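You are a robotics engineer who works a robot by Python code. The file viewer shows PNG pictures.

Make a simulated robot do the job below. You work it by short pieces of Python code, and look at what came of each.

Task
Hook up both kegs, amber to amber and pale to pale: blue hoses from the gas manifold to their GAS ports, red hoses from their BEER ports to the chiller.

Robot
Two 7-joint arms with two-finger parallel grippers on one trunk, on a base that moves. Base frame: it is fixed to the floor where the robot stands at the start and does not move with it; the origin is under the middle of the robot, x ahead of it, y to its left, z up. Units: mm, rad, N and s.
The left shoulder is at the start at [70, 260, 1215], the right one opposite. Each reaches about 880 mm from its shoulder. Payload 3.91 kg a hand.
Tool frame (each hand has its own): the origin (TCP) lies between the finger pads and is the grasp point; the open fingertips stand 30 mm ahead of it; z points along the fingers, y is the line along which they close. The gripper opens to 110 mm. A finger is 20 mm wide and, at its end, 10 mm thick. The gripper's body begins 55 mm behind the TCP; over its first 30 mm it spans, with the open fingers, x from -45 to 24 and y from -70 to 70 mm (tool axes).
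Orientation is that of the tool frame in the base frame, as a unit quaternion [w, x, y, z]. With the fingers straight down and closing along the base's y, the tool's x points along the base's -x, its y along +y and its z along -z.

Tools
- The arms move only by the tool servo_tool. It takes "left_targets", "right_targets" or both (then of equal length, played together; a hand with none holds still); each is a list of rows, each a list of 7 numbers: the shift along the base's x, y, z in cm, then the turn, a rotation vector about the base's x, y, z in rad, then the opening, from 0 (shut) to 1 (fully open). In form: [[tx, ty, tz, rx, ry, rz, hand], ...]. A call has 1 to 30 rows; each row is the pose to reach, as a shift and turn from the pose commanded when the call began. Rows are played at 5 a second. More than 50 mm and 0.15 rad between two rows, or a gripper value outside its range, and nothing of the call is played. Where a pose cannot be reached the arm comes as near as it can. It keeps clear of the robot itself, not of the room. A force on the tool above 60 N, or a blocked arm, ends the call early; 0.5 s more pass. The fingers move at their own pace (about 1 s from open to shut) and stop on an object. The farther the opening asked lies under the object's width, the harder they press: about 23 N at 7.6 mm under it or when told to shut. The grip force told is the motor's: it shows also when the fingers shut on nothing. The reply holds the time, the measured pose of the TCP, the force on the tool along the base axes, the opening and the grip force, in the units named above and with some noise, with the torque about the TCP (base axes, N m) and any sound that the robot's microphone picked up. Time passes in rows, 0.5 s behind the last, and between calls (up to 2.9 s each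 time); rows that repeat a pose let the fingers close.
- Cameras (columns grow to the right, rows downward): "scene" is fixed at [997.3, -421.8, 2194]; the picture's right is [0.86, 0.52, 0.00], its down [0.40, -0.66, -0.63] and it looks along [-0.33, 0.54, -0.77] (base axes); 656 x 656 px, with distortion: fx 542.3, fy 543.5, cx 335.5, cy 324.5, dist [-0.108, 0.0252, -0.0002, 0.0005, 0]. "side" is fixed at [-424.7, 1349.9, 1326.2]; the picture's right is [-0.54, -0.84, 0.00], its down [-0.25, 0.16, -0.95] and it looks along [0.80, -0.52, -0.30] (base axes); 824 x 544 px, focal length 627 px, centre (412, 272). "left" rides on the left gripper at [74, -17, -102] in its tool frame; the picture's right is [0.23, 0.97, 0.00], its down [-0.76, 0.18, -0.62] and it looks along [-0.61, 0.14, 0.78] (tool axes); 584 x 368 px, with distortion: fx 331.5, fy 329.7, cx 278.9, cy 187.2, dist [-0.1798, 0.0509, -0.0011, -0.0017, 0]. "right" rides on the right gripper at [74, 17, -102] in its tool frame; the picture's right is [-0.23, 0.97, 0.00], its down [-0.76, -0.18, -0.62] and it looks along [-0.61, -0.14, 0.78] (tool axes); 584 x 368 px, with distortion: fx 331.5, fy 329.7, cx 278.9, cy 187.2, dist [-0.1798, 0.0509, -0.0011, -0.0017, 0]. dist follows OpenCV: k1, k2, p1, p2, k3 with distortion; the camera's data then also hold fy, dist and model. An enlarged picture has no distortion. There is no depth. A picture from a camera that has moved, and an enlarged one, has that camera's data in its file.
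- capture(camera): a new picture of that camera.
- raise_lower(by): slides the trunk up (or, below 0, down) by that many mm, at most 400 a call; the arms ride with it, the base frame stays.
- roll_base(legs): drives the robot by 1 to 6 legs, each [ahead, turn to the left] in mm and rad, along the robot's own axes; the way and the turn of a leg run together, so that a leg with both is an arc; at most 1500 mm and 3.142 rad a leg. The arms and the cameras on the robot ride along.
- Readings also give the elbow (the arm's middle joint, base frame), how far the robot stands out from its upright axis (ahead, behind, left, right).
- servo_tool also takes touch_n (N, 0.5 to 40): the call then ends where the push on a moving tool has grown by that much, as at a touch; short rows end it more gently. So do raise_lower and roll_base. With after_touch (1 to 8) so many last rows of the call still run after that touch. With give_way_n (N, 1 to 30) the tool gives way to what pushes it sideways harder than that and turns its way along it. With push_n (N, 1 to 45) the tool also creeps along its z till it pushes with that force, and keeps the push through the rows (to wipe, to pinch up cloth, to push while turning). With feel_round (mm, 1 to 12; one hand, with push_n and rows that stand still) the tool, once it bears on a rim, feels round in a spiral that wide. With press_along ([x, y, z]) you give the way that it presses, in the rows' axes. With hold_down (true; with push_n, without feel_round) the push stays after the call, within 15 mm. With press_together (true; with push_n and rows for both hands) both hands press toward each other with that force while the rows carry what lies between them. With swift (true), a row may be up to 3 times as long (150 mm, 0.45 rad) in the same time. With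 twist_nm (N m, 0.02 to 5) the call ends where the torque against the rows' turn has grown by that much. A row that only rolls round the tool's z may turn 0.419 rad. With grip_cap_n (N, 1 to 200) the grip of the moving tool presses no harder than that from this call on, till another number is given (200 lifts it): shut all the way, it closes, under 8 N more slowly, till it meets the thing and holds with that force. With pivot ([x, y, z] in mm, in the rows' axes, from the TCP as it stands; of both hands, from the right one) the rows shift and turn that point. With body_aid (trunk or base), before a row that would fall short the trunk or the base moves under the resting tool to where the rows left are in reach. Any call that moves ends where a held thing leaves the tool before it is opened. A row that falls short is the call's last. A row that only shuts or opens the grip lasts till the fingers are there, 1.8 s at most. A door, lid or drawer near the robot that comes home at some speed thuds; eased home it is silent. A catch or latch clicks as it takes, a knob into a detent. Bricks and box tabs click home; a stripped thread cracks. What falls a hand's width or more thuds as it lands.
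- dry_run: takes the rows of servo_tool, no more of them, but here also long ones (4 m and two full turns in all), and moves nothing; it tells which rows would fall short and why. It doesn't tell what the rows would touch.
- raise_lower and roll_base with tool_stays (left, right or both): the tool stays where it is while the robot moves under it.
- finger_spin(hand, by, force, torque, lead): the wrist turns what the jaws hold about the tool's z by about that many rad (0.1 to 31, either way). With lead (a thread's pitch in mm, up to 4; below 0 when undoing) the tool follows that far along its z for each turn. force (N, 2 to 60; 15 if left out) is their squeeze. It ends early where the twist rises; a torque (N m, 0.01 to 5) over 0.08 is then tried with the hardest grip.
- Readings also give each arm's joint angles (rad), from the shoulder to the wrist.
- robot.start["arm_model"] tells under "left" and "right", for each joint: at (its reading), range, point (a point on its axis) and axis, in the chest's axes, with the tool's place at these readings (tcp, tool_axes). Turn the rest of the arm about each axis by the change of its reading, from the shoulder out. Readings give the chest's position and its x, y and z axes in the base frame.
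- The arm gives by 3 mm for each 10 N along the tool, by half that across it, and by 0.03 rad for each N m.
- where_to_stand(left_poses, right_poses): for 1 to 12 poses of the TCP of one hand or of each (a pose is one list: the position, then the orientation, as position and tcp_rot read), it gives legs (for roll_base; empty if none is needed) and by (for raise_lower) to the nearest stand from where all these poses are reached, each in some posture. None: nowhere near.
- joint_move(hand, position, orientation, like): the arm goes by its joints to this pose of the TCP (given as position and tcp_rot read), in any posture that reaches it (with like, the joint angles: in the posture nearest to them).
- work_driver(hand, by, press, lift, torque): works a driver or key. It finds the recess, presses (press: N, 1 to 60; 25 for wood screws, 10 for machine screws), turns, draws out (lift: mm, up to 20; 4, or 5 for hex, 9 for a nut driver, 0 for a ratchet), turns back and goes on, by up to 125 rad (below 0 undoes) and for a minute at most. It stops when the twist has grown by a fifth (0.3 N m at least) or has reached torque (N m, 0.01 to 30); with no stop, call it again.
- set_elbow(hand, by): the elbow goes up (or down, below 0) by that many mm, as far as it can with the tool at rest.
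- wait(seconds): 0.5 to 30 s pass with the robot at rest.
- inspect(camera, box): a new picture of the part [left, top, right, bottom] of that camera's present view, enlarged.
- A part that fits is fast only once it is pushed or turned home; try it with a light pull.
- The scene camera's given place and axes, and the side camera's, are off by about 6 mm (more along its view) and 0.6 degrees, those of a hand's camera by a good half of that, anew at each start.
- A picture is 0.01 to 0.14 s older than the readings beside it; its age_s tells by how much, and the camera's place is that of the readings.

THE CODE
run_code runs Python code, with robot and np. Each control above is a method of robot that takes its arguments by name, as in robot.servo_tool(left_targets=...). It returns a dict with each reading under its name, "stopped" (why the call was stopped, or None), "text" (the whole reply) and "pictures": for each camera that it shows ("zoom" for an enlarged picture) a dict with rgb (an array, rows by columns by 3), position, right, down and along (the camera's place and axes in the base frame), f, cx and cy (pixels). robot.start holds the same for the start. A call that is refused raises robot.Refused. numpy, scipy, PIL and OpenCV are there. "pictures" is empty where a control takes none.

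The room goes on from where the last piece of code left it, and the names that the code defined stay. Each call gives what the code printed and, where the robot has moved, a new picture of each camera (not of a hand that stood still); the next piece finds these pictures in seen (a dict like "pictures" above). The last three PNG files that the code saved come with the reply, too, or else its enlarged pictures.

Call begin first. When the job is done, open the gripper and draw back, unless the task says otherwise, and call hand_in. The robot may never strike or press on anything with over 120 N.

Request:
begin()

```text
The code runs in /workdir/runs/start0.
t: 0.0
left_position: [352.9, 504.4, 1078.7]
left_tcp_rot: [0.0, 0.0, 1.0, 0.0]
left_contact_force: [-0.2, -0.1, -0.1]
left_moment: [0.01, 0.0, 0.01]
left_finger_gap: 109.9
left_grip_force: 0.0
left_joint angles: [-0.175, 2.082, 0.168, 2.157, -1.251, 0.396, 2.311]
left_elbow: [131.5, 586.7, 1394.1]
right_position: [311.5, 58.4, 1117.1]
right_tcp_rot: [0.0, 0.001, 1.0, 0.0]
right_contact_force: [0.0, 0.0, 0.5]
right_moment: [0.01, -0.02, 0.05]
right_finger_gap: 109.9
right_grip_force: 0.2
right_joint angles: [2.082, -0.155, -1.428, 2.011, -1.389, 0.475, -2.464]
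right_elbow: [392.2, -171.8, 1399.7]
trunk travel left (down, up): [-725.0, 215.0]
robot x, y, heading: [-0.9, 1.1, 0.001]
stands out: [473.0, 284.0, 672.0, 325.0]
chest position: [-0.9, 0.1, 1214.6]
chest axes: [[1.0, 0.0, -0.0001], [0.0, 1.0, -0.0003], [0.0001, 0.0003, 1.0]]
at 0 s; pictures: scene, right, left, side
```

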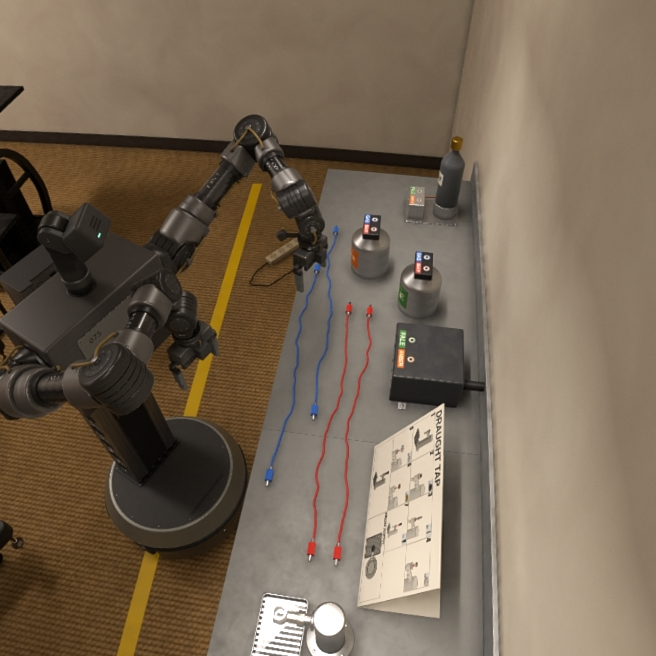

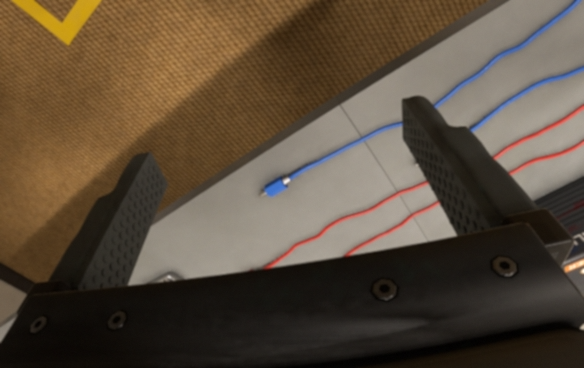

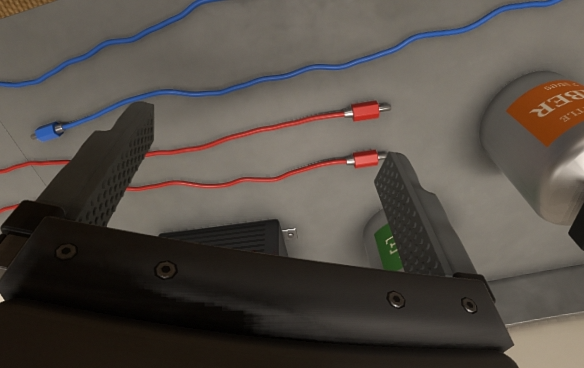

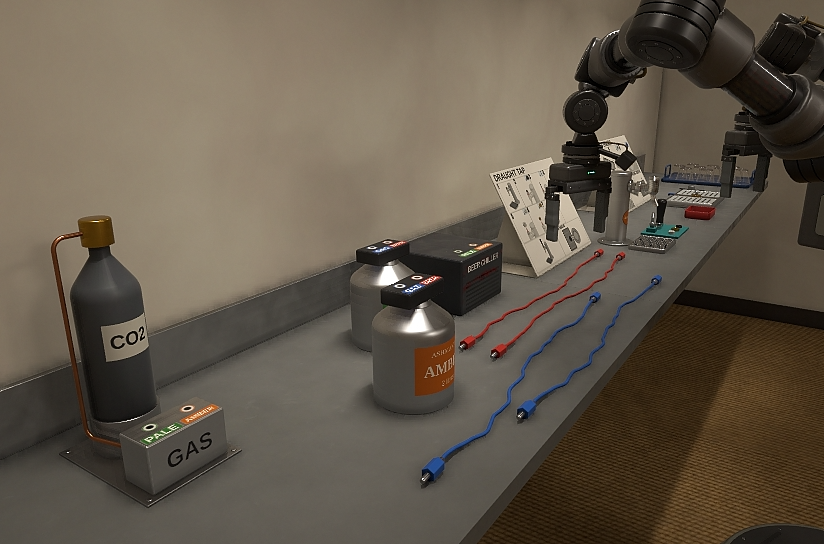

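```python
import numpy as np, cv2, time
from PIL import Image
print(robot.start.keys())
print(robot.start['arm_model'])
for k,v in robot.start['pictures'].items():
    print(k,{a:b for a,b in v.items() if a!='rgb'})
z1=robot.inspect(camera='scene',box=[330,190,470,330])
z2=robot.inspect(camera='side',box=[330,220,530,420])
z3=robot.inspect(camera='scene',box=[330,400,470,620])
print(z1['text'])
print({a:b for a,b in z1['pictures']['zoom'].items() if a!='rgb'}, z1['pictures']['zoom']['rgb'].shape)
```

```text
dict_keys(['stopped', 'text', 't', 'left_position', 'left_tcp_rot', 'left_contact_force', 'left_moment', 'left_finger_gap', 'left_grip_force', 'left_joint angles', 'left_elbow', 'right_position', 'right_tcp_rot', 'right_contact_force', 'right_moment', 'right_finger_gap', 'right_grip_force', 'right_joint angles', 'right_elbow', 'trunk travel left (down, up)', 'robot x, y, heading', 'stands out', 'chest position', 'chest axes', 'pictures', 'arm_model'])
{'left': {'at': [-0.17436, 2.08183, 0.16808, 2.1581, -1.25158, 0.39602, 2.31169], 'range': [[-1.15192, 2.96706], [-0.40143, 2.56563], [-2.56563, 2.56563], [0.03491, 2.51327], [-1.46608, 1.46608], [-2.00713, 2.00713], [-3.00197, 3.00197]], 'point': [[69.8, 187.5, 0.1], [69.8, 259.8, 0.2], [79.5, 358.8, 54.9], [132.8, 587.3, 181.6], [333.7, 480.5, 126.4], [353.9, 502.6, 54.9], [353.9, 502.6, -0.1]], 'axis': [[0.0, -1.0, -0.0003], [0.9849, 0.0, -0.1734], [-0.0848, -0.8721, -0.4818], [0.0157, 0.4824, -0.8758], [-0.6226, -0.6807, -0.3861], [-0.7379, 0.6749, 0.0001], [-0.0001, -0.0003, 1.0]], 'slides': [False, False, False, False, False, False, False], 'tcp': [353.9, 502.6, -135.1], 'tool_axes': [[-1.0, -0.0001, -0.0001], [-0.0001, 1.0, 0.0003], [0.0001, 0.0003, -1.0]]}, 'right': {'at': [2.08183, -0.15568, -1.42838, 2.00992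, -1.38841, 0.4756, -2.4651], 'range': [[-1.15192, 2.96706], [-0.40143, 2.56563], [-2.56563, 2.56563], [0.03491, 2.51327], [-1.46608, 1.46608], [-2.00713, 2.00713], [-3.00197, 3.00197]], 'point': [[69.8, -188.1, 0.0], [69.8, -260.5, 0.0], [167.7, -242.9, 54.9], [389.6, -171.5, 184.4], [283.4, 35.8, 161.2], [311.1, 58.1, 92.3], [311.1, 58.1, 37.3]], 'axis': [[0.0, -1.0, -0.0003], [0.4892, 0.0002, -0.8722], [0.8616, 0.155, 0.4833], [-0.465, -0.1405, 0.8741], [0.6934, 0.556, 0.4583], [-0.6256, 0.7801, 0.0001], [0.0003, 0.0003, -1.0]], 'slides': [False, False, False, False, False, False, False], 'tcp': [311.1, 58.1, -97.7], 'tool_axes': [[-1.0, 0.0006, -0.0003], [0.0006, 1.0, 0.0003], [0.0003, 0.0003, -1.0]]}}
scene {'position': array([ 997.3, -421.8, 2194. ]), 'right': array([0.8557, 0.5174, 0.    ]), 'down': array([ 0.3998, -0.6613, -0.6347]), 'along': array([-0.3284,  0.5432, -0.7727]), 'f': 542.3, 'cx': 335.5, 'cy': 324.5, 'fy': 543.5, 'dist': array([-0.108 ,  0.0252, -0.0002,  0.0005,  0.    ]), 'model': 'radial', 'age_s': 0.109}
right {'position': array([ 237.7,   75.5, 1218.6]), 'right': array([2.269e-01, 9.739e-01, 3.000e-04]), 'down': array([ 0.7623, -0.1778,  0.6224]), 'along': array([ 0.6063, -0.1409, -0.7827]), 'f': 331.5, 'cx': 278.9, 'cy': 187.2, 'fy': 329.7, 'dist': array([-0.1798,  0.0509, -0.0011, -0.0017,  0.    ]), 'model': 'radial', 'age_s': 0.1}
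left {'position': array([ 280.3,  487.1, 1179.9]), 'right': array([-2.274e-01,  9.738e-01, -3.000e-04]), 'down': array([0.7611, 0.1779, 0.6238]), 'along': array([ 0.6075,  0.1416, -0.7816]), 'f': 331.5, 'cx': 278.9, 'cy': 187.2, 'fy': 329.7, 'dist': array([-0.1798,  0.0509, -0.0011, -0.0017,  0.    ]), 'model': 'radial', 'age_s': 0.131}
side {'position': array([-424.7, 1349.9, 1326.2]), 'right': array([-0.5438, -0.8392,  0.    ]), 'down': array([-0.2488,  0.1612, -0.955 ]), 'along': array([ 0.8015, -0.5194, -0.2965]), 'f': 626.8, 'cx': 412.0, 'cy': 272.0, 'age_s': 0.132}
4.63 times; it has an f, cx and cy of its own
{'position': array([ 997.3, -421.8, 2194. ]), 'right': array([0.8557, 0.5174, 0.    ]), 'down': array([ 0.3998, -0.6613, -0.6347]), 'along': array([-0.3284,  0.5432, -0.7727]), 'f': 2509.5, 'cx': 25.7, 'cy': 629.5, 'age_s': 0.109} (656, 656, 3)
at 0 s; pictures: 002_zoom.png, 003_zoom.png, 004_zoom.png
```

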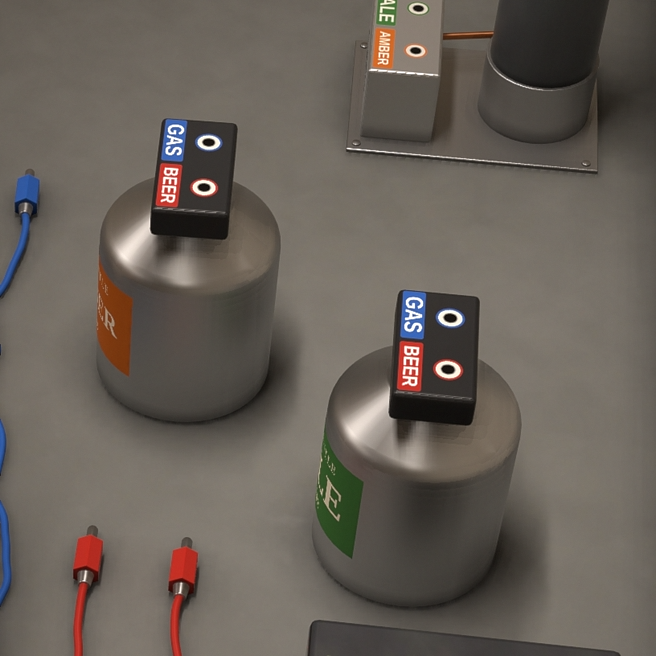

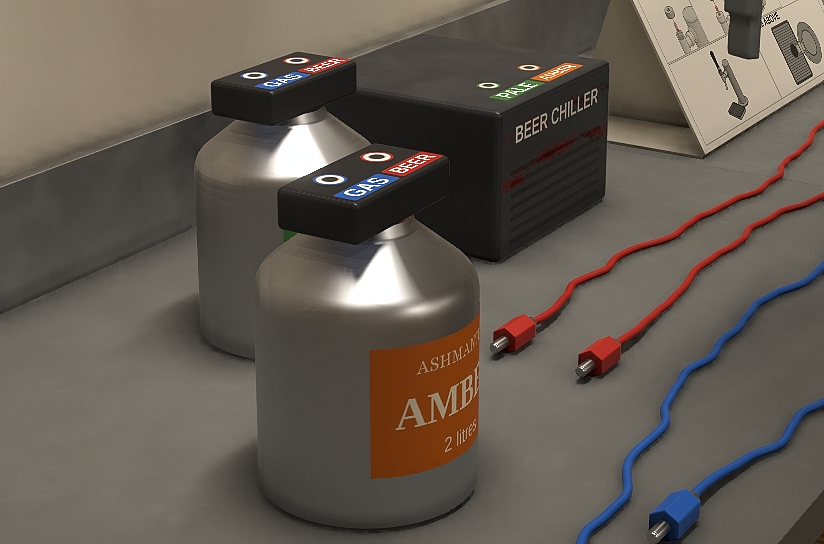

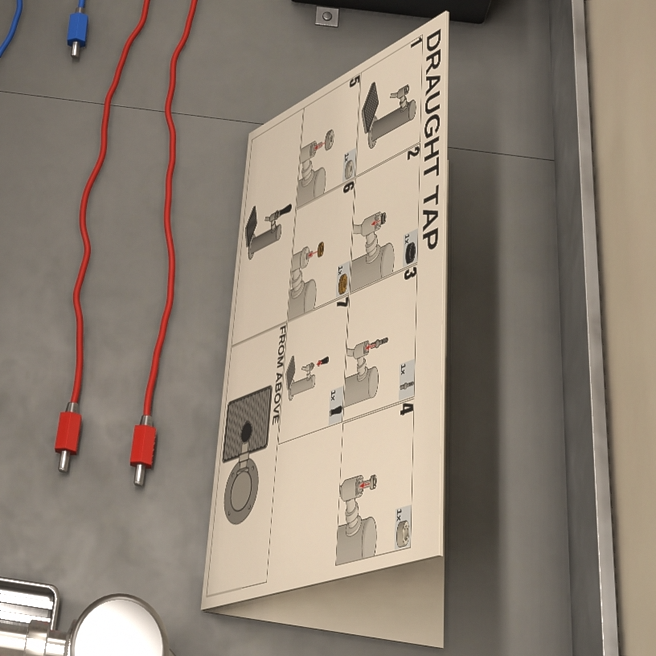

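```python
from scipy.spatial.transform import Rotation as Rot
def ray(cam,u,v):
    fy=cam.get('fy',cam['f'])
    if 'dist' in cam:
        K=np.array([[cam['f'],0,cam['cx']],[0,fy,cam['cy']],[0,0,1]])
        x,y=cv2.undistortPointsIter(np.array([[[u,v]]],float),K,np.array(cam['dist'],float),None,None,(cv2.TERM_CRITERIA_COUNT|cv2.TERM_CRITERIA_EPS,100,1e-9))[0,0]
    else:
        x=(u-cam['cx'])/cam['f'];y=(v-cam['cy'])/fy
    d=x*np.array(cam['right'])+y*np.array(cam['down'])+np.array(cam['along'])
    return np.array(cam['position'],float),d/np.linalg.norm(d)
def proj(cam,P):
    P=np.array(P,float)-cam['position']
    x,y,z=P@cam['right'],P@cam['down'],P@cam['along']
    x/=z;y/=z
    if 'dist' in cam:
        k1,k2,p1,p2,k3=cam['dist'];r2=x*x+y*y;k=1+k1*r2+k2*r2**2+k3*r2**3
        x,y=x*k+2*p1*x*y+p2*(r2+2*x*x),y*k+p1*(r2+2*y*y)+2*p2*x*y
    return np.array([cam['cx']+cam['f']*x,cam['cy']+cam.get('fy',cam['f'])*y])
def tri(*obs):
    A=np.zeros((3,3));b=np.zeros(3);rs=[]
    for c,u,v in obs:
        o,d=ray(c,u,v);M=np.eye(3)-np.outer(d,d);A+=M;b+=M@o;rs.append((o,M))
    P=np.linalg.solve(A,b)
    return P.round(1),[round(float(np.linalg.norm(M@(P-o))),1) for o,M in rs]
def onz(c,u,v,z):
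    o,d=ray(c,u,v);return (o+d*(z-o[2])/d[2]).round(1)
def zoom(cam,box):
    return robot.inspect(camera=cam,box=[int(b) for b in box])['pictures']['zoom']
A=z1['pictures']['zoom'];B=z2['pictures']['zoom'];C=z3['pictures']['zoom']
print('amber gas',tri((A,208,142),(B,330,179)))
print('amber beer',tri((A,204,187),(B,376,157)))
print('pale gas',tri((A,450,318),(B,255,75)))
print('pale beer',tri((A,448,369),(B,296,60)))
print('red1',tri((A,88,553),(B,600,355)))
print('red2',tri((A,183,564),(B,514,332)))
D=zoom('side',[60,360,260,500]);E=zoom('scene',[360,140,480,260]);F=zoom('scene',[370,305,490,425])
```

```text
amber gas (array([ 371.6,  860.8, 1015.3]), [4.0, 4.0])
amber beer (array([ 392.5,  815.8, 1015.3]), [4.4, 4.4])
pale gas (array([ 599.2,  782.6, 1015.6]), [5.0, 5.0])
pale beer (array([ 618.8,  737.3, 1015.9]), [5.1, 5.1])
red1 (array([413.8, 616.3, 828.7]), [7.5, 7.5])
red2 (array([478.3, 642.2, 829. ]), [7.2, 7.2])
at 0 s; pictures: 005_zoom.png, 006_zoom.png, 007_zoom.png
```

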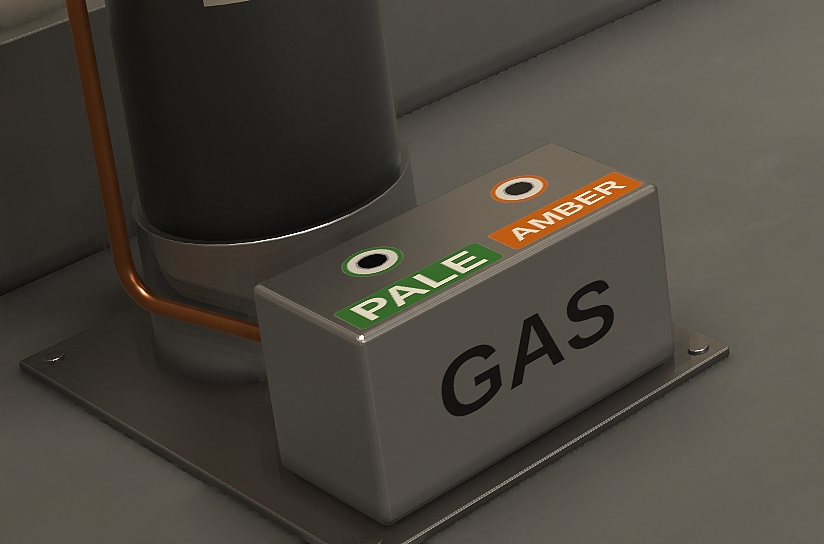

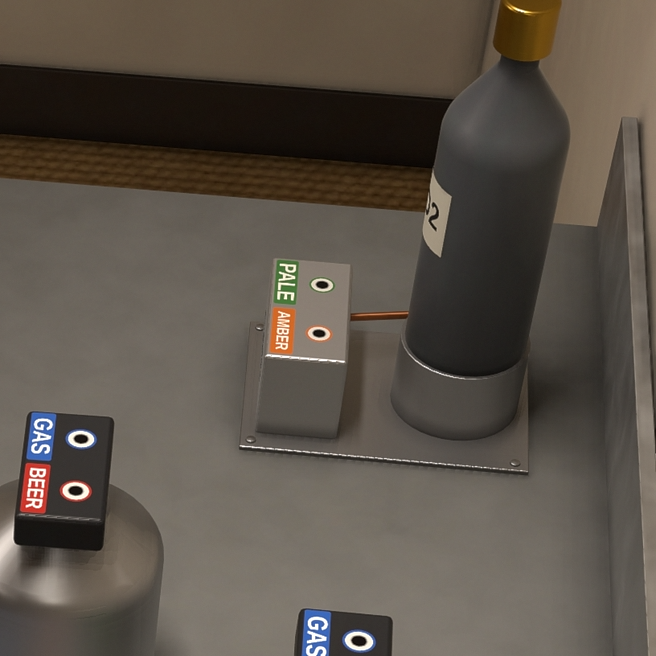

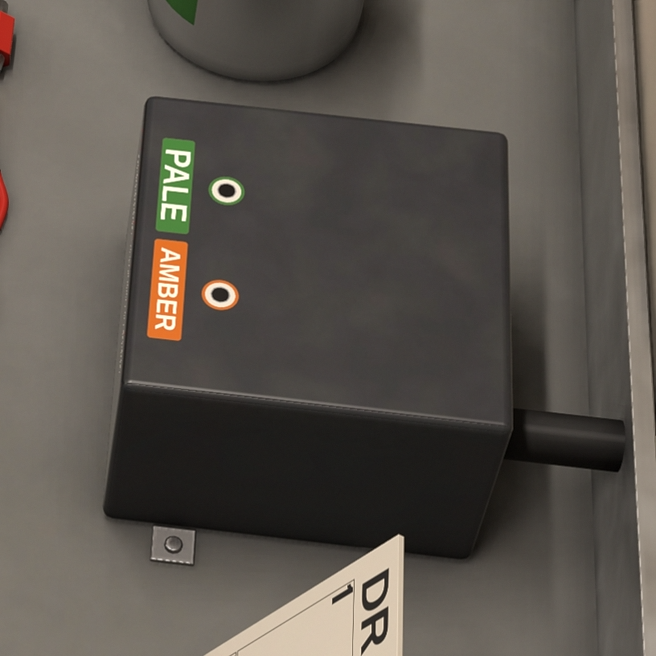

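```python
S0=robot.start['pictures']['scene'];SD0=robot.start['pictures']['side'];L0=robot.start['pictures']['left'];R0=robot.start['pictures']['right']
print('man pale',tri((E,322,285),(D,372,261)))
print('man amber',tri((E,319,333),(D,519,188)))
print('chill pale',tri((F,226,190),(B,488,85)))
print('chill amber',tri((F,220,294),(B,529,68)))
print('bottle top',tri((S0,457,139),(SD0,95,218)))
print('blue1 L',tri((S0,336,231),(SD0,432,469)))
print('blue1 R',tri((S0,314,411),(SD0,596,297)),tri((S0,314,411),(L0,47,132)))
print('blue2 L',tri((S0,317,269),(SD0,526,410)))
print('blue2 R',tri((S0,268,476),(SD0,657,280)),tri((S0,268,476),(R0,273,187)))
print('red1 L',tri((A,88,553),(L0,366,110)),'red2 L',tri((A,183,564),(L0,366,159)))
print('red1 R',tri((S0,311,549),(SD0,620,256)),'red2 R',tri((S0,337,553),(SD0,599,253)))
for n,p in [('edge far',(327,170)),('edge near',(209,650)),('edge mid',(268,425)),('back far',(470,176)),('back',(485,600))]:
    print(n,onz(S0,*p,815))
for n,p in [('sign',(444,404)),('sign',(441,588))]:
    print(n,onz(S0,*p,1050))
print(tri((S0,444,404),(SD0,489,172)))
G=zoom('left',[320,70,440,190]);H=zoom('right',[235,150,315,220]);I=zoom('side',[400,380,560,500])
```

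```text
man pale (array([ 374.4, 1245.6,  888.1]), [2.4, 2.4])
man amber (array([ 397.1, 1191.8,  888.9]), [3.0, 3.0])
chill pale (array([684.3, 513.2, 948.4]), [6.6, 6.6])
chill amber (array([711.3, 449. , 948.2]), [7.4, 7.4])
bottle top (array([ 482.9, 1260.5, 1150. ]), [1.0, 1.0])
blue1 L (array([175., 934., 823.]), [4.4, 4.4])
blue1 R (array([523.8, 224.2, 828. ]), [8.9, 8.9]) (array([532. , 233.1, 825.8]), [3.0, 3.0])
blue2 L (array([222.3, 721.9, 824.1]), [5.6, 5.6])
blue2 R (array([526. ,  -7.5, 828. ]), [8.3, 8.3]) (array([534.5,  -3.3, 831.8]), [0.8, 0.8])
red1 L (array([418. , 623.6, 827.4]), [0.2, 0.2]) red2 L (array([482.3, 649.1, 828.6]), [0.2, 0.2])
red1 R (array([ 728.7, -110.7,  828.8]), [8.5, 8.5]) red2 R (array([787.6, -86.8, 828.3]), [9.8, 9.8])
edge far [ -68.6 1269.8  815. ]
edge near [ 659.3 -419.   815. ]
edge mid [438.1 128.5 815. ]
back far [ 479.8 1557.6  815. ]
back [1154.5    6.3  815. ]
sign [ 868.9  304.6 1050. ]
sign [1042.   -89.5 1050. ]
(array([ 869.4,  274.4, 1088.4]), [6.4, 6.4])
at 0 s; pictures: 008_zoom.png, 009_zoom.png, 010_zoom.png
```

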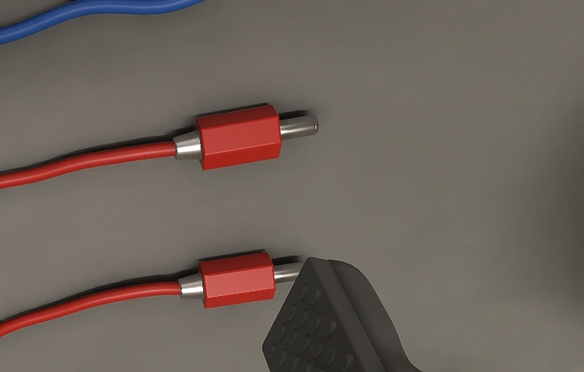

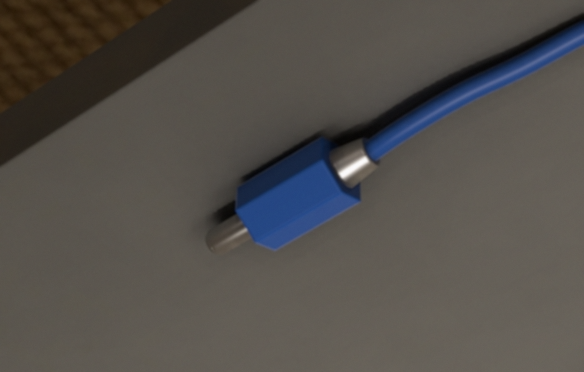

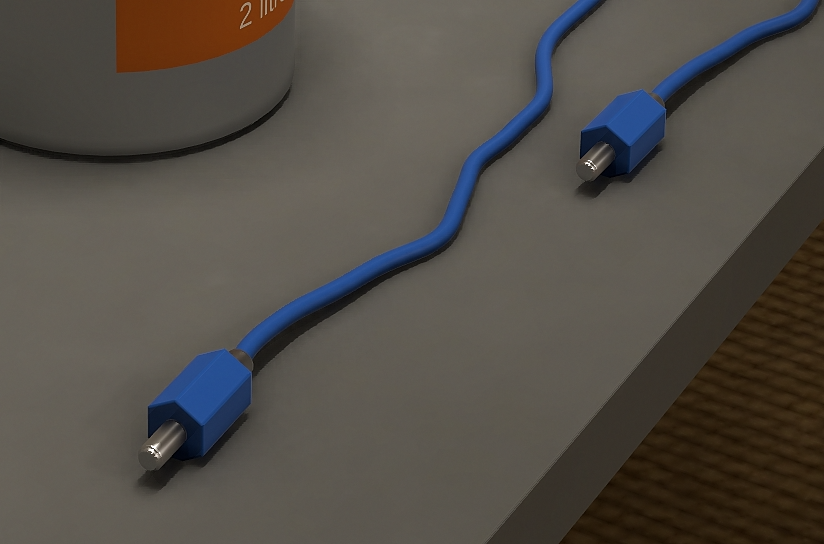

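```python
ang=np.radians(23.3)
U=np.array([np.cos(ang),np.sin(ang),0]);W=np.array([-np.sin(ang),np.cos(ang),0]);Z=np.array([0,0,1.])
RB=np.stack([U,W,Z],1)
def tob(P): return (RB.T@np.array(P,float)).round(1)
def frb(p): return RB@np.array(p,float)
for n,p,z in [('strip',(267,260),0),('strip',(297,243),0),('cord',(250,283),0),('cord',(296,272),0),('line',(257,186),0),('line',(128,650),0),('wall',(200,150),0),('wall',(0,140),0),('wheel',(40,262),0),('wheel',(50,200),400),('tabletop',(23,88),750),('chair',(20,543),0),('base',(246,485),150),('signbot',(358,605),818),('signbot',(373,450),818),('tap',(330,618),1100),('tray',(307,598),830)]:
    print(n,tob(onz(S0,*p,z)))
zoom('scene',[0,60,330,390]);zoom('scene',[200,190,340,330])
T=robot.start['text'];print(T[:300])
```

```text
strip [  41.4 1429.4    0. ]
strip [ 188.1 1596.6    0. ]
cord [ -13.1 1235.6    0. ]
cord [ 227.1 1355.3    0. ]
line [-182.1 2118.6    0. ]
line [ -36.8 -615.6    0. ]
wall [-700.3 2495.2    0. ]
wall [-2356.1  2491.9     0. ]
wheel [-1321.6  1240.6     0. ]
wheel [-1133.6  1340.6   400. ]
tabletop [-1473.5  1915.8   750. ]
chair [-621.  -319.6    0. ]
base [280.2  18.7 150. ]
signbot [ 763.5 -499.5  818. ]
signbot [759.2 -93.4 818. ]
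tap [ 711.8 -587.1 1100. ]
tray [ 642.9 -503.   830. ]
t: 0.0
left_position: [352.9, 504.4, 1078.7]
left_tcp_rot: [0.0, 0.0, 1.0, 0.0]
left_contact_force: [-0.2, -0.1, -0.1]
left_moment: [0.01, 0.0, 0.01]
left_finger_gap: 109.9
left_grip_force: 0.0
left_joint angles: [-0.175, 2.082, 0.168, 2.157, -1.251, 0.396, 2.311]
left_elbow: [131.5, 586.7, 1394.1]
at 0 s; pictures: 011_zoom.png, 012_zoom.png
```

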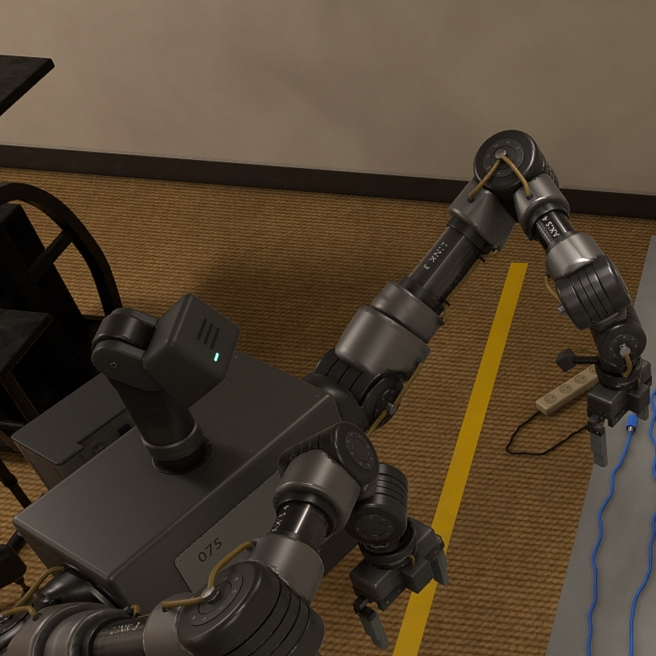

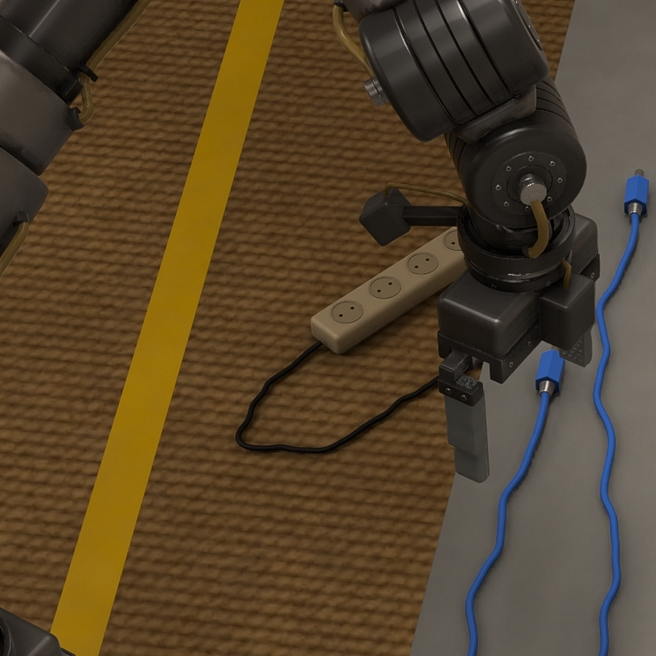

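```python
from scipy.optimize import least_squares
AM=robot.start['arm_model']
def fk(side,q,full=False):
    m=AM[side];R=np.eye(3);t=np.zeros(3);pts=[]
    for i in range(7):
        p=np.array(m['point'][i]);a=np.array(m['axis'][i]);a=a/np.linalg.norm(a)
        pts.append(R@p+t)
        Ri=Rot.from_rotvec(a*(q[i]-m['at'][i])).as_matrix()
        t=R@(p-Ri@p)+t;R=R@Ri
    P=R@np.array(m['tcp'])+t;Rt=R@np.array(m['tool_axes']).T
    return (P,Rt,np.array(pts)) if full else (P,Rt)
def ori(yaw,pitch):
    y,p=np.radians([yaw,pitch])
    z=np.array([np.cos(p)*np.cos(y),np.cos(p)*np.sin(y),-np.sin(p)]);x=np.array([np.sin(p)*np.cos(y),np.sin(p)*np.sin(y),np.cos(p)])
    return np.stack([x,np.cross(z,x),z],1)
def ik(side,P,R,q0,wm=0.02):
    rg=np.array(AM[side]['range']);mid=rg.mean(1);h=(rg[:,1]-rg[:,0])/2
    def f(q):
        p,r=fk(side,q)
        return np.r_[(p-P)/100,Rot.from_matrix(r@R.T).as_rotvec()*2,wm*((q-mid)/h)**3]
    s=least_squares(f,np.clip(q0,rg[:,0]+1e-3,rg[:,1]-1e-3),bounds=(rg[:,0],rg[:,1]),max_nfev=60)
    return s.x,np.linalg.norm(s.fun[:6])
rng=np.random.default_rng(0)
def ikall(side,P,R,n=10):
    rg=np.array(AM[side]['range']);out=[]
    for i in range(n):
        q,e=ik(side,np.array(P,float),R,rng.uniform(rg[:,0],rg[:,1]))
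        if e<0.01 and not any(np.abs(q-o).max()<0.4 for o in out): out.append(q)
    return out
st=np.array([70,540,1215.])
for n,side,P,yaw,pit in [('pickL1','left',(530,788,850),-90,105),('pickL2','left',(490,575,850),-90,105),('man','left',(820,995,910),-20,15),('man','left',(820,995,910),0,15),('pickR1','right',(575,0,850),90,105),('pickR2','right',(485,-214,850),90,105),('pg','right',(840,481,1040),20,15),('ag','right',(665,643,1040),30,15)]:
    print(n)
    for q in ikall(side,np.array(P)-st,ori(yaw,pit),8):
        pts=fk(side,q,True)[2]
        print('   ',q.round(2),'elbow',(pts[3]+st).round())
```

```text
pickL1
    [ 1.73  0.33 -2.27  1.92 -1.18 -0.08 -1.61] elbow [ 504.  901. 1252.]
pickL2
man
    [ 1.34  0.05  1.92  0.99  0.65 -1.29  0.53] elbow [ 503.  850. 1118.]
    [ 0.98  0.89 -1.35  1.07  0.09  0.19 -1.82] elbow [ 360. 1076. 1076.]
    [ 1.06 -0.    1.66  0.98 -0.69 -1.27  1.98] elbow [ 468.  830. 1027.]
man
    [ 0.86 -0.14  1.26  1.22 -0.61 -0.84  2.38] elbow [432. 775. 974.]
    [ 0.73  0.82 -0.91  1.27  0.06 -0.31 -2.02] elbow [ 339. 1059. 1022.]
    [ 1.08  0.9  -1.62  1.26  0.28 -0.36 -1.64] elbow [ 370. 1076. 1092.]
pickR1
    [ 0.4   0.4   0.23  1.61  0.06 -2.    1.16] elbow [301. 125. 908.]
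pickR2
    [ 1.48  0.48  1.9   1.12  1.01  0.03 -1.63] elbow [ 460.   79. 1175.]
    [ 1.14  1.27 -1.35  1.02 -1.27 -0.26  2.86] elbow [ 270.  -73. 1163.]
    [ 0.39  0.61  0.63  1.27  0.13 -1.76  0.64] elbow [277.  49. 946.]
    [-1.15  2.18 -0.07  1.25 -0.44  0.3  -2.73] elbow [ 348.  -33. 1274.]
pg
    [ 1.25  0.38 -1.42  1.44 -0.09 -0.72 -1.74] elbow [ 486.  167. 1107.]
    [ 0.68 -0.33  0.05  1.44 -0.14 -0.86  2.93] elbow [389. 399. 954.]
ag
    [ 0.42 -0.3  -0.64  1.82  0.3  -1.01  2.95] elbow [307. 410. 900.]
    [ 1.26  0.18 -1.61  1.82  0.09 -1.14 -1.77] elbow [ 499.  241. 1098.]
at 0 s; pictures: none, as the robot has not moved
```

```python
def margin(side,q):
    rg=np.array(AM[side]['range']);return np.minimum(q-rg[:,0],rg[:,1]-q).min()
t0=time.time()
for st in [np.array([70,450,1215.]),np.array([70,450,1330.])]:
  print('STAND',st)
  for n,side,P,yaw,pit in [('pickL1','left',(530,788,850),-90,105),('pickL2','left',(490,575,850),-90,105),('pickR1','right',(575,0,850),90,105),('pickR2','right',(485,-214,850),90,105)]:
    print(n)
    for q in ikall(side,np.array(P)-st,ori(yaw,pit),16):
        pts=fk(side,q,True)[2]
        print('   ',q.round(2),'elbow',(pts[3]+st).round(),round(margin(side,q),2))
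print(time.time()-t0)
```

```text
STAND [  70.  450. 1215.]
pickL1
    [ 1.86 -0.4   2.55  1.98  0.42 -0.01 -1.41] elbow [ 488.  578. 1290.] 0.0
    [ 1.72  0.58 -2.27  1.93 -1.2  -0.15 -1.83] elbow [ 469.  897. 1246.] 0.26
pickL2
    [ 1.72  0.01 -2.22  1.92 -1.16  0.01 -1.3 ] elbow [ 517.  688. 1253.] 0.3
pickR1
    [ 1.69  0.79 -2.21  1.65 -1.21 -0.13 -2.29] elbow [ 425.  -61. 1231.] 0.26
    [ 1.64 -0.26  2.11  1.71  0.78  0.04 -1.43] elbow [ 512.  262. 1226.] 0.14
pickR2
    [ 0.28  0.47  0.59  1.6   0.03 -1.93  0.85] elbow [255.   2. 906.] 0.08
    [-1.05  2.21 -0.    1.57 -0.57  0.08 -2.6 ] elbow [ 351. -115. 1299.] 0.1
    [ 1.6   1.28 -2.03  1.47 -1.2  -0.21 -2.94] elbow [ 274. -166. 1205.] 0.06
    [ 1.52  0.23  1.92  1.51  0.97 -0.07 -1.73] elbow [ 501.   75. 1186.] 0.49
STAND [  70.  450. 1330.]
pickL1
    [ 0.18  0.3  -0.29  1.75  0.25 -1.92  1.57] elbow [235. 813. 978.] 0.09
    [ 1.38  0.57 -2.13  1.66 -1.16 -0.33 -2.01] elbow [ 464.  892. 1251.] 0.31
pickL2
    [ 1.4   0.02 -2.22  1.64 -1.2  -0.19 -1.48] elbow [ 510.  691. 1249.] 0.27
pickR1
    [ 1.24 -0.28  1.83  1.42  0.94 -0.15 -1.08] elbow [ 489.  265. 1200.] 0.12
    [ 0.28  0.32 -0.04  1.51  0.26 -1.78  1.27] elbow [269.  73. 993.] 0.22
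    [ 1.35  0.74 -2.04  1.39 -1.1  -0.26 -2.44] elbow [ 428.  -44. 1250.] 0.37
pickR2
    [ 0.22  0.42  0.66  1.34 -0.38 -1.6   1.22] elbow [ 239.   17. 1007.] 0.4
    [ 1.27  1.14 -2.02  1.25 -0.88 -0.17 -2.97] elbow [ 310. -143. 1263.] 0.04
    [ 0.39  1.   -0.32  1.11 -1.33 -0.77  2.78] elbow [ 249. -123. 1143.] 0.14
    [ 1.16  0.22  1.83  1.22  1.01 -0.27 -1.37] elbow [ 470.   78. 1178.] 0.46
21.3603458404541
at 0 s; pictures: none, as the robot has not moved
```

```python
ST={}
def upd(r):
    for k,v in r.items():
        if k not in('pictures','text'): ST[k]=v
    return r
def q2R(q): return Rot.from_quat([q[1],q[2],q[3],q[0]]).as_matrix()
def R2q(R):
    x=Rot.from_matrix(R).as_quat();return [float(x[3]),float(x[0]),float(x[1]),float(x[2])]
def pose(side):  # bench frame
    return RB.T@np.array(ST[side+'_position']),RB.T@q2R(ST[side+'_tcp_rot'])
def ypr(R):
    y=R[:,1];yaw=np.degrees(np.arctan2(y[0],-y[1]));h=np.array([np.cos(np.radians(yaw)),np.sin(np.radians(yaw)),0])
    return np.round([yaw,np.degrees(np.arctan2(-R[2,2],R[:,2]@h)),np.degrees(np.arcsin(y[2]))],2)
def show(sides=('left','right')):
    for s in sides:
        p,R=pose(s)
        print(s,p.round(1),ypr(R),'F',(RB.T@np.array(ST[s+'_contact_force'])).round(1),'gap',ST[s+'_finger_gap'],ST[s+'_grip_force'],'q',np.round(ST[s+'_joint angles'],2),'elb',tob(ST[s+'_elbow']).round())
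    b=ST['robot x, y, heading'];print('base',tob([b[0],b[1],0])[:2],round(np.degrees(b[2]-ang),1),'chest z',ST['chest position'][2],'t',ST['t'],'stopped',ST['stopped'])
upd(robot.raise_lower(by=150));show()
r=upd(robot.roll_base(legs=[[0,float(np.radians(99))],[444,0],[0,float(np.radians(-75.7))]]));show();print(r['text'])
```

```text
left [ 525.8  321.9 1228.1] [156.7   89.89   0.  ] F [-0.3 -0.6 -0.6] gap 109.9 0.1 q [-0.18  2.08  0.17  2.16 -1.25  0.4   2.31] elb [ 355.  487. 1548.]
right [ 309.5  -69.5 1267. ] [ 1.5659e+02  9.0000e+01 -1.1000e-01] F [-0.  -0.8 -0.2] gap 109.9 0.0 q [ 2.08 -0.16 -1.43  2.01 -1.39  0.48 -2.47] elb [ 292. -311. 1547.]
base [-0.4  1.4] -23.2 chest z 1364.1 t 2.4 stopped None
left [ 432.1  949.1 1229.3] [-1.7776e+02  8.9860e+01 -9.0000e-02] F [ 0.1 -0.2 -0.5] gap 109.9 0.1 q [-0.17  2.08  0.17  2.16 -1.25  0.4   2.31] elb [ 208. 1022. 1547.]
right [ 406.7  502.3 1266.4] [-177.76   90.      0.  ] F [ 0.1  0.9 -0.3] gap 109.9 0.0 q [ 2.08 -0.16 -1.43  2.01 -1.39  0.48 -2.47] elb [ 491.  277. 1550.]
base [ 99.9 430.4] 2.3 chest z 1364.6 t 12.7 stopped None
t: 12.7
left_position: [21.4, 1042.6, 1229.3]
left_tcp_rot: [-0.001, -0.221, 0.975, -0.001]
left_contact_force: [0.2, -0.1, -0.5]
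left_moment: [-0.01, -0.04, 0.02]
left_finger_gap: 109.9
left_grip_force: 0.1
left_joint angles: [-0.173, 2.082, 0.168, 2.157, -1.253, 0.398, 2.311]
left_elbow: [-213.6, 1021.3, 1546.6]
right_position: [174.8, 622.2, 1266.4]
right_tcp_rot: [0.0, -0.221, 0.975, 0.0]
right_contact_force: [-0.3, 0.9, -0.3]
right_moment: [-0.01, 0.01, 0.01]
right_finger_gap: 109.9
right_grip_force: 0.0
right_joint angles: [2.082, -0.155, -1.428, 2.007, -1.389, 0.478, -2.468]
right_elbow: [341.0, 448.4, 1549.7]
trunk travel left (down, up): [-874.0, 66.0]
robot x, y, heading: [-78.5, 434.8, 0.447]
stands out: [473.0, 284.0, 672.0, 324.0]
chest position: [-81.1, 436.1, 1364.6]
chest axes: [[0.9025, 0.4308, 0.0001], [-0.4308, 0.9025, -0.0006], [-0.0003, 0.0005, 1.0]]
at 13 s; pictures: scene, right, left, side
```

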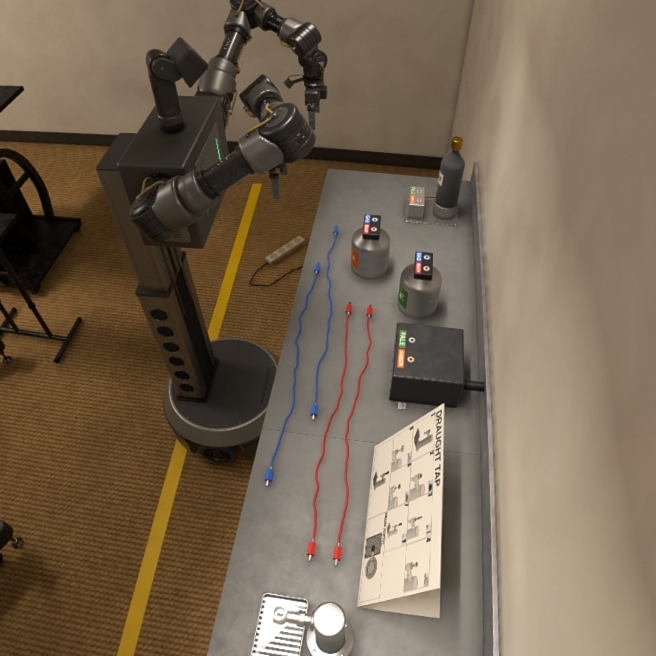

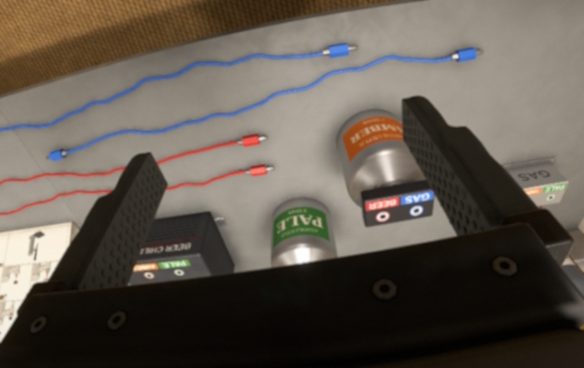

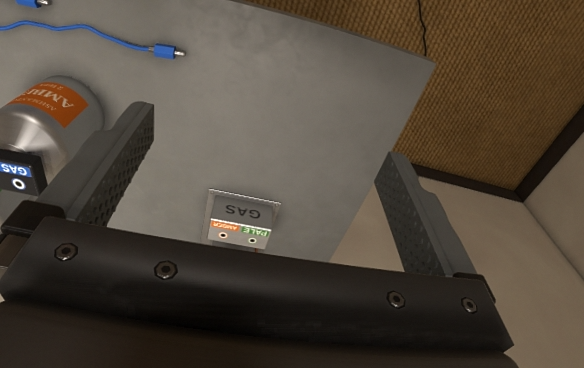

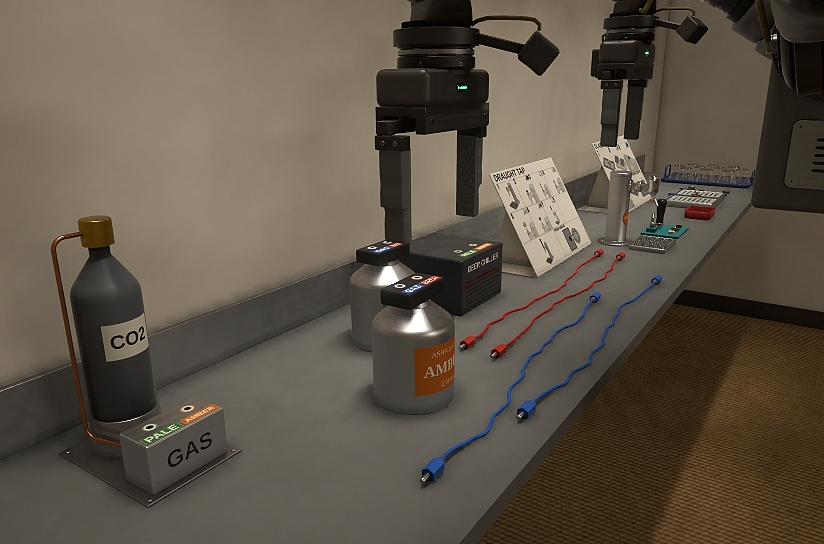

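```python
def chest():
    return RB.T@np.array(ST['chest position']),RB.T@np.array(ST['chest axes']).T
def ikb(side,P,R,q0,dz=0):
    c,Rc=chest();c=c+np.array([0,0,dz])
    q,e=ik(side,Rc.T@(np.array(P,float)-c),Rc.T@R,np.array(q0,float))
    return q,e,(Rc@fk(side,q,True)[2][3]+c).round()
def jm(side,P,R,like):
    return upd(robot.joint_move(hand=side,position=[float(x) for x in frb(P)],orientation=R2q(RB@R),like=[float(x) for x in like]))
qr,e,el=ikb('right',(540,20,1100),ori(90,100),[1.7,0.74,-2.1,1.6,-1.1,-0.26,-2.44]);print(qr.round(2),e,el)
ql,e2,el=ikb('left',(520,820,1130),ori(-90,100),[1.9,0.58,-2.27,1.93,-1.2,-0.15,-1.83]);print(ql.round(2),e2,el)
if e<0.01:
    r=jm('right',(540,20,1100),ori(90,100),qr);show();print(r['text'][:200])
```

```text
[ 2.05  0.93 -2.32  2.1  -1.29 -0.   -2.03] 0.00016107071362910928 [ 415. -106. 1460.]
[ 2.12  0.77 -2.31  2.16 -1.25  0.08 -1.92] 0.00014794626005120538 [ 405.  951. 1496.]
left [ 432.2  948.9 1229.4] [-1.7787e+02  8.9860e+01 -9.0000e-02] F [ 0.4 -0.5 -0.2] gap 109.9 0.0 q [-0.17  2.09  0.17  2.15 -1.26  0.41  2.31] elb [ 206. 1024. 1546.]
right [ 540.1   21.5 1100.2] [ 90.19 100.06  -0.27] F [-0.5 -0.3  0.4] gap 109.9 0.0 q [ 2.03  0.95 -2.26  2.1  -1.34  0.   -2.03] elb [ 414. -110. 1449.]
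base [ 99.9 430.4] 2.4 chest z 1360.4 t 15.5 stopped None
t: 15.5
left_position: [21.6, 1042.5, 1229.4]
left_tcp_rot: [-0.001, -0.22, 0.975, -0.001]
left_contact_force: [0.6, -0.3, -0.2]
left_moment: [0.01, -0.01, -0.03]
left_finger_gap: 109.9
left_grip_forc
at 16 s; pictures: scene, right, side
```

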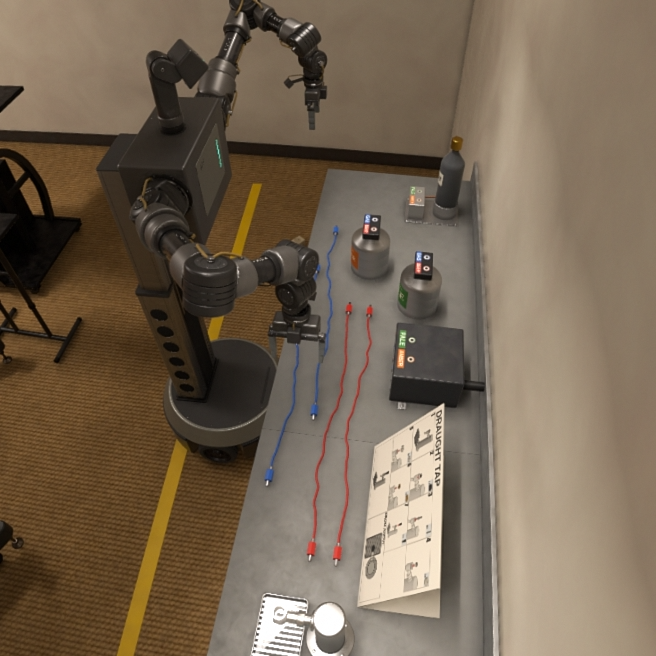

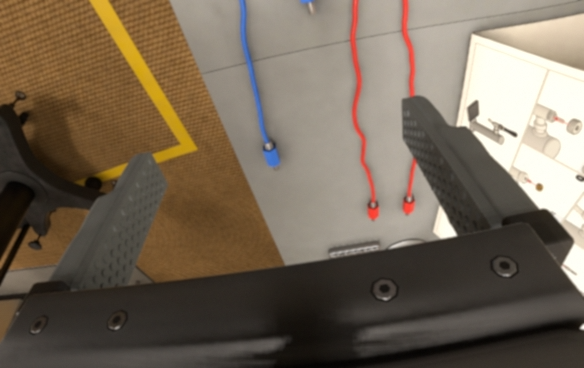

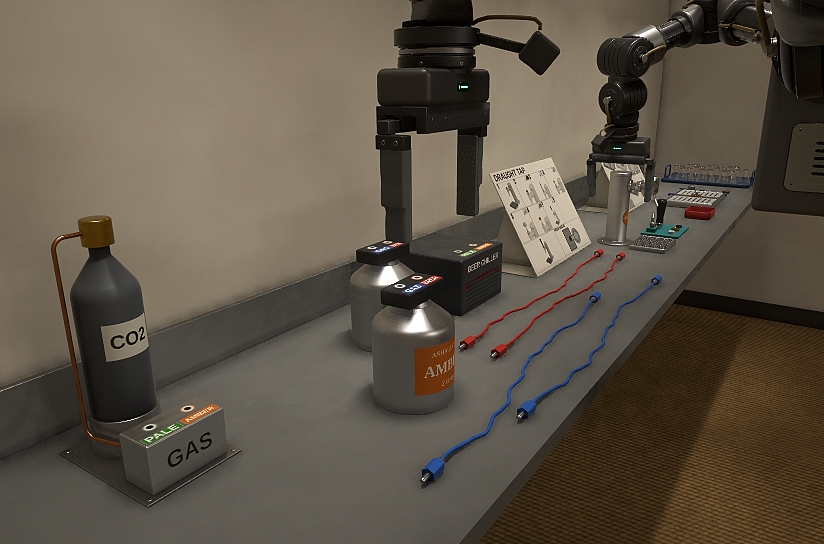

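```python
Pl=(500,900,1200)
ql,e2,el=ikb('left',Pl,ori(-90,95),[1.9,0.58,-2.27,1.93,-1.2,-0.15,-1.83]);print(ql.round(2),e2,el)
c,Rc=chest();q0=np.array(ST['left_joint angles'])
for t in np.linspace(0,1,6):
    P,R,pts=fk('left',q0+(ql-q0)*t,True);print((Rc@P+c).round(),(Rc@pts[3]+c).round())
try:
    r=jm('left',Pl,ori(-90,95),ql);show()
except robot.Refused as ex: print('refused',ex)
```

```text
[ 2.42  1.01 -2.4   2.09 -1.37  0.27 -2.26] 0.00023084606137072777 [ 307. 1009. 1510.]
[ 431.  948. 1228.] [ 206. 1023. 1544.]
[ 391.  970. 1182.] [ 135. 1058. 1466.]
[ 404.  924. 1127.] [ 149. 1073. 1381.]
[ 444.  864. 1109.] [ 222. 1068. 1352.]
[ 481.  846. 1132.] [ 294. 1045. 1402.]
[ 500.  900. 1200.] [ 307. 1009. 1510.]
left [ 500.2  901.  1199.3] [-8.985e+01  9.496e+01 -4.000e-02] F [-0.8  0.1 -0.3] gap 109.9 0.1 q [ 2.37  1.03 -2.33  2.09 -1.42  0.25 -2.26] elb [ 310. 1016. 1501.]
right [ 540.1   21.4 1100.4] [ 90.19 100.06  -0.27] F [0.4 1.4 0.2] gap 109.9 0.1 q [ 2.02  0.95 -2.26  2.1  -1.33 -0.01 -2.03] elb [ 414. -109. 1452.]
base [ 99.9 430.4] 2.4 chest z 1364.4 t 20.9 stopped None
at 21 s; pictures: scene, left, side
```

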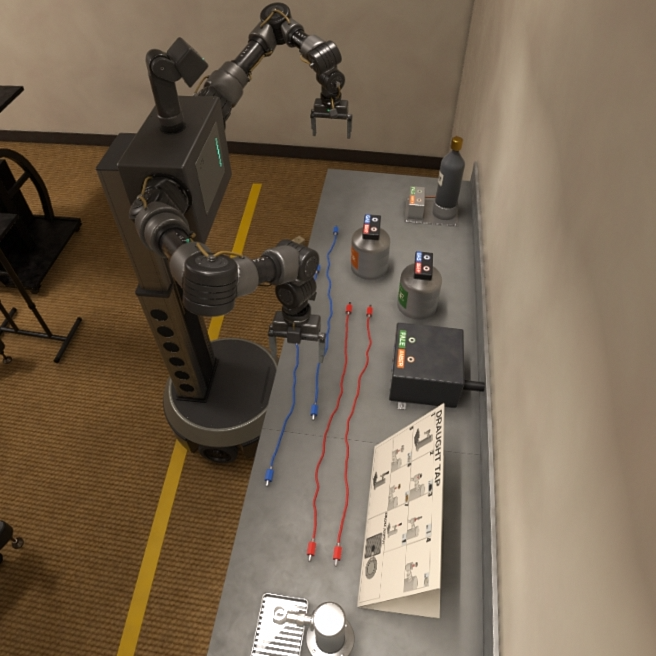

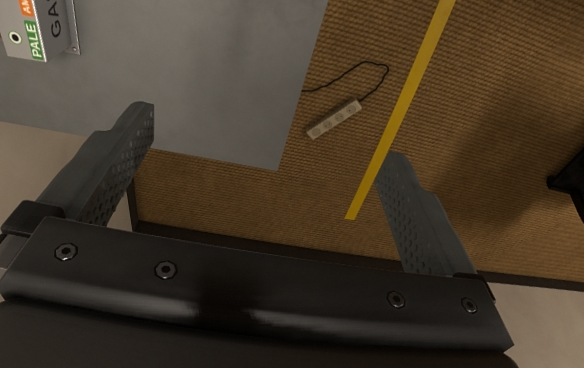

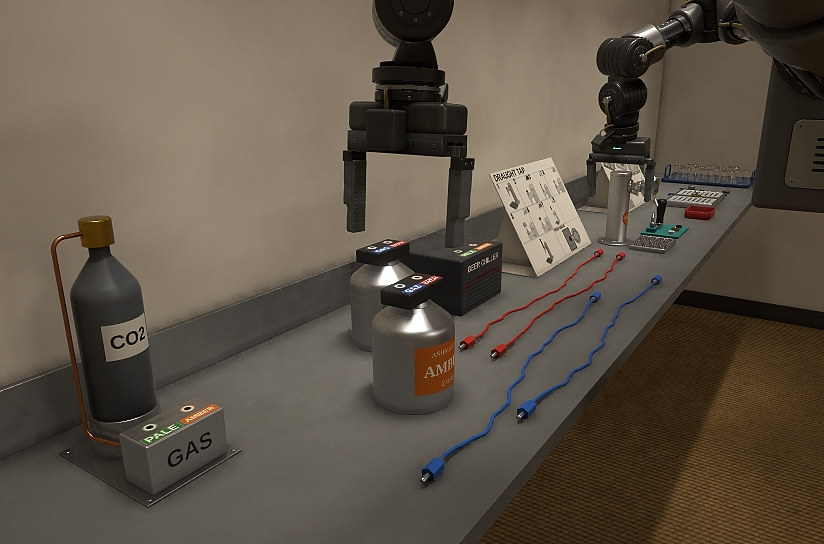

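```python
HAND={'left':1.0,'right':1.0}
def rows_for(side,wps,ns):
    p0,R0_=pose(side);rows=[];pa,Ra=p0,R0_
    for (P,R),n in zip(wps,ns):
        P=np.array(P,float);rv=Rot.from_matrix(R@Ra.T).as_rotvec()
        for i in range(1,n+1):
            t=i/n;p=pa+(P-pa)*t;Ri=Rot.from_rotvec(rv*t).as_matrix()@Ra
            rows.append([*(RB@(p-p0)/10),*(RB@Rot.from_matrix(Ri@R0_.T).as_rotvec()),HAND[side]])
        pa,Ra=P,R
    return [[float(x) for x in r] for r in rows]
def mv(left=None,right=None,step=30,rstep=0.1,dry=False,**kw):
    # left/right: list of (P,R) waypoints in the bench frame
    tg={s:(w if isinstance(w,list) else [w]) for s,w in (('left',left),('right',right)) if w is not None}
    m=len(next(iter(tg.values())));ns=[1]*m
    for s,w in tg.items():
        pa,Ra=pose(s)
        for i,(P,R) in enumerate(w):
            ns[i]=max(ns[i],int(np.ceil(np.linalg.norm(np.array(P)-pa)/step)),int(np.ceil(Rot.from_matrix(R@Ra.T).magnitude()/rstep)));pa,Ra=np.array(P,float),R
    if sum(ns)>30: raise Exception('too many rows %s'%ns)
    a={s+'_targets':rows_for(s,w,ns) for s,w in tg.items()}
    if dry: return robot.dry_run(**a)['text']
    r=upd(robot.servo_tool(**a,**kw));note(r);return r
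def note(r):
    keys=('t:','left_','right_','trunk travel','robot x','stands out','chest ')
    ex=[l for l in r['text'].split('\n') if not l.startswith(keys)]
    if ex: print('>>',' | '.join(ex))
def rel(side,d=(0,0,0),n=1,rv=(0,0,0),hold=0,**kw):
    d=RB@np.array(d,float)/10;rv=RB@np.array(rv,float)
    rows=[[*(d*i/n),*(rv*i/n),HAND[side]] for i in list(range(1,n+1))+[n]*hold]
    r=upd(robot.servo_tool(**{side+'_targets':[[float(x) for x in q] for q in rows]},**kw));note(r);return r
def grip(side,v,**kw):
    HAND[side]=v;return rel(side,hold=1,**kw)
def tobcam(c):
    c=dict(c)
    for k in('position','right','down','along'): c[k]=RB.T@np.array(c[k],float)
    return c
def cap(cam): return tobcam(robot.capture(camera=cam)['pictures'][cam])
def zm(cam,box): return tobcam(zoom(cam,box))
HAND['left']=HAND['right']=0.5
L=((525,790,950),ori(-90,105));R=((575,0,950),ori(90,105))
print(mv(L,R,dry=True))
mv(L,R);show()
```

```text
every row is in reach
>> left joints allow a turn about the tool's z of: [1.047, -4.887] | right joints allow a turn about the tool's z of: [5.236, -0.873]
left [525.3 788.1 949.7] [-9.0370e+01  1.0491e+02 -4.0000e-02] F [ 0.2 -0.8 -0.4] gap 54.4 0.0 q [ 1.61  0.6  -2.26  1.93 -1.18 -0.27 -1.87] elb [ 475.  900. 1350.]
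right [ 5.753e+02 -3.000e-01  9.482e+02] [ 89.92 104.72   0.21] F [-1.  -0.5  0. ] gap 54.8 0.2 q [ 1.59  0.84 -2.21  1.74 -1.16 -0.24 -2.2 ] elb [ 459.  -77. 1342.]
base [ 99.9 430.4] 2.4 chest z 1357.4 t 23.5 stopped None
at 24 s; pictures: scene, right, left, side
```

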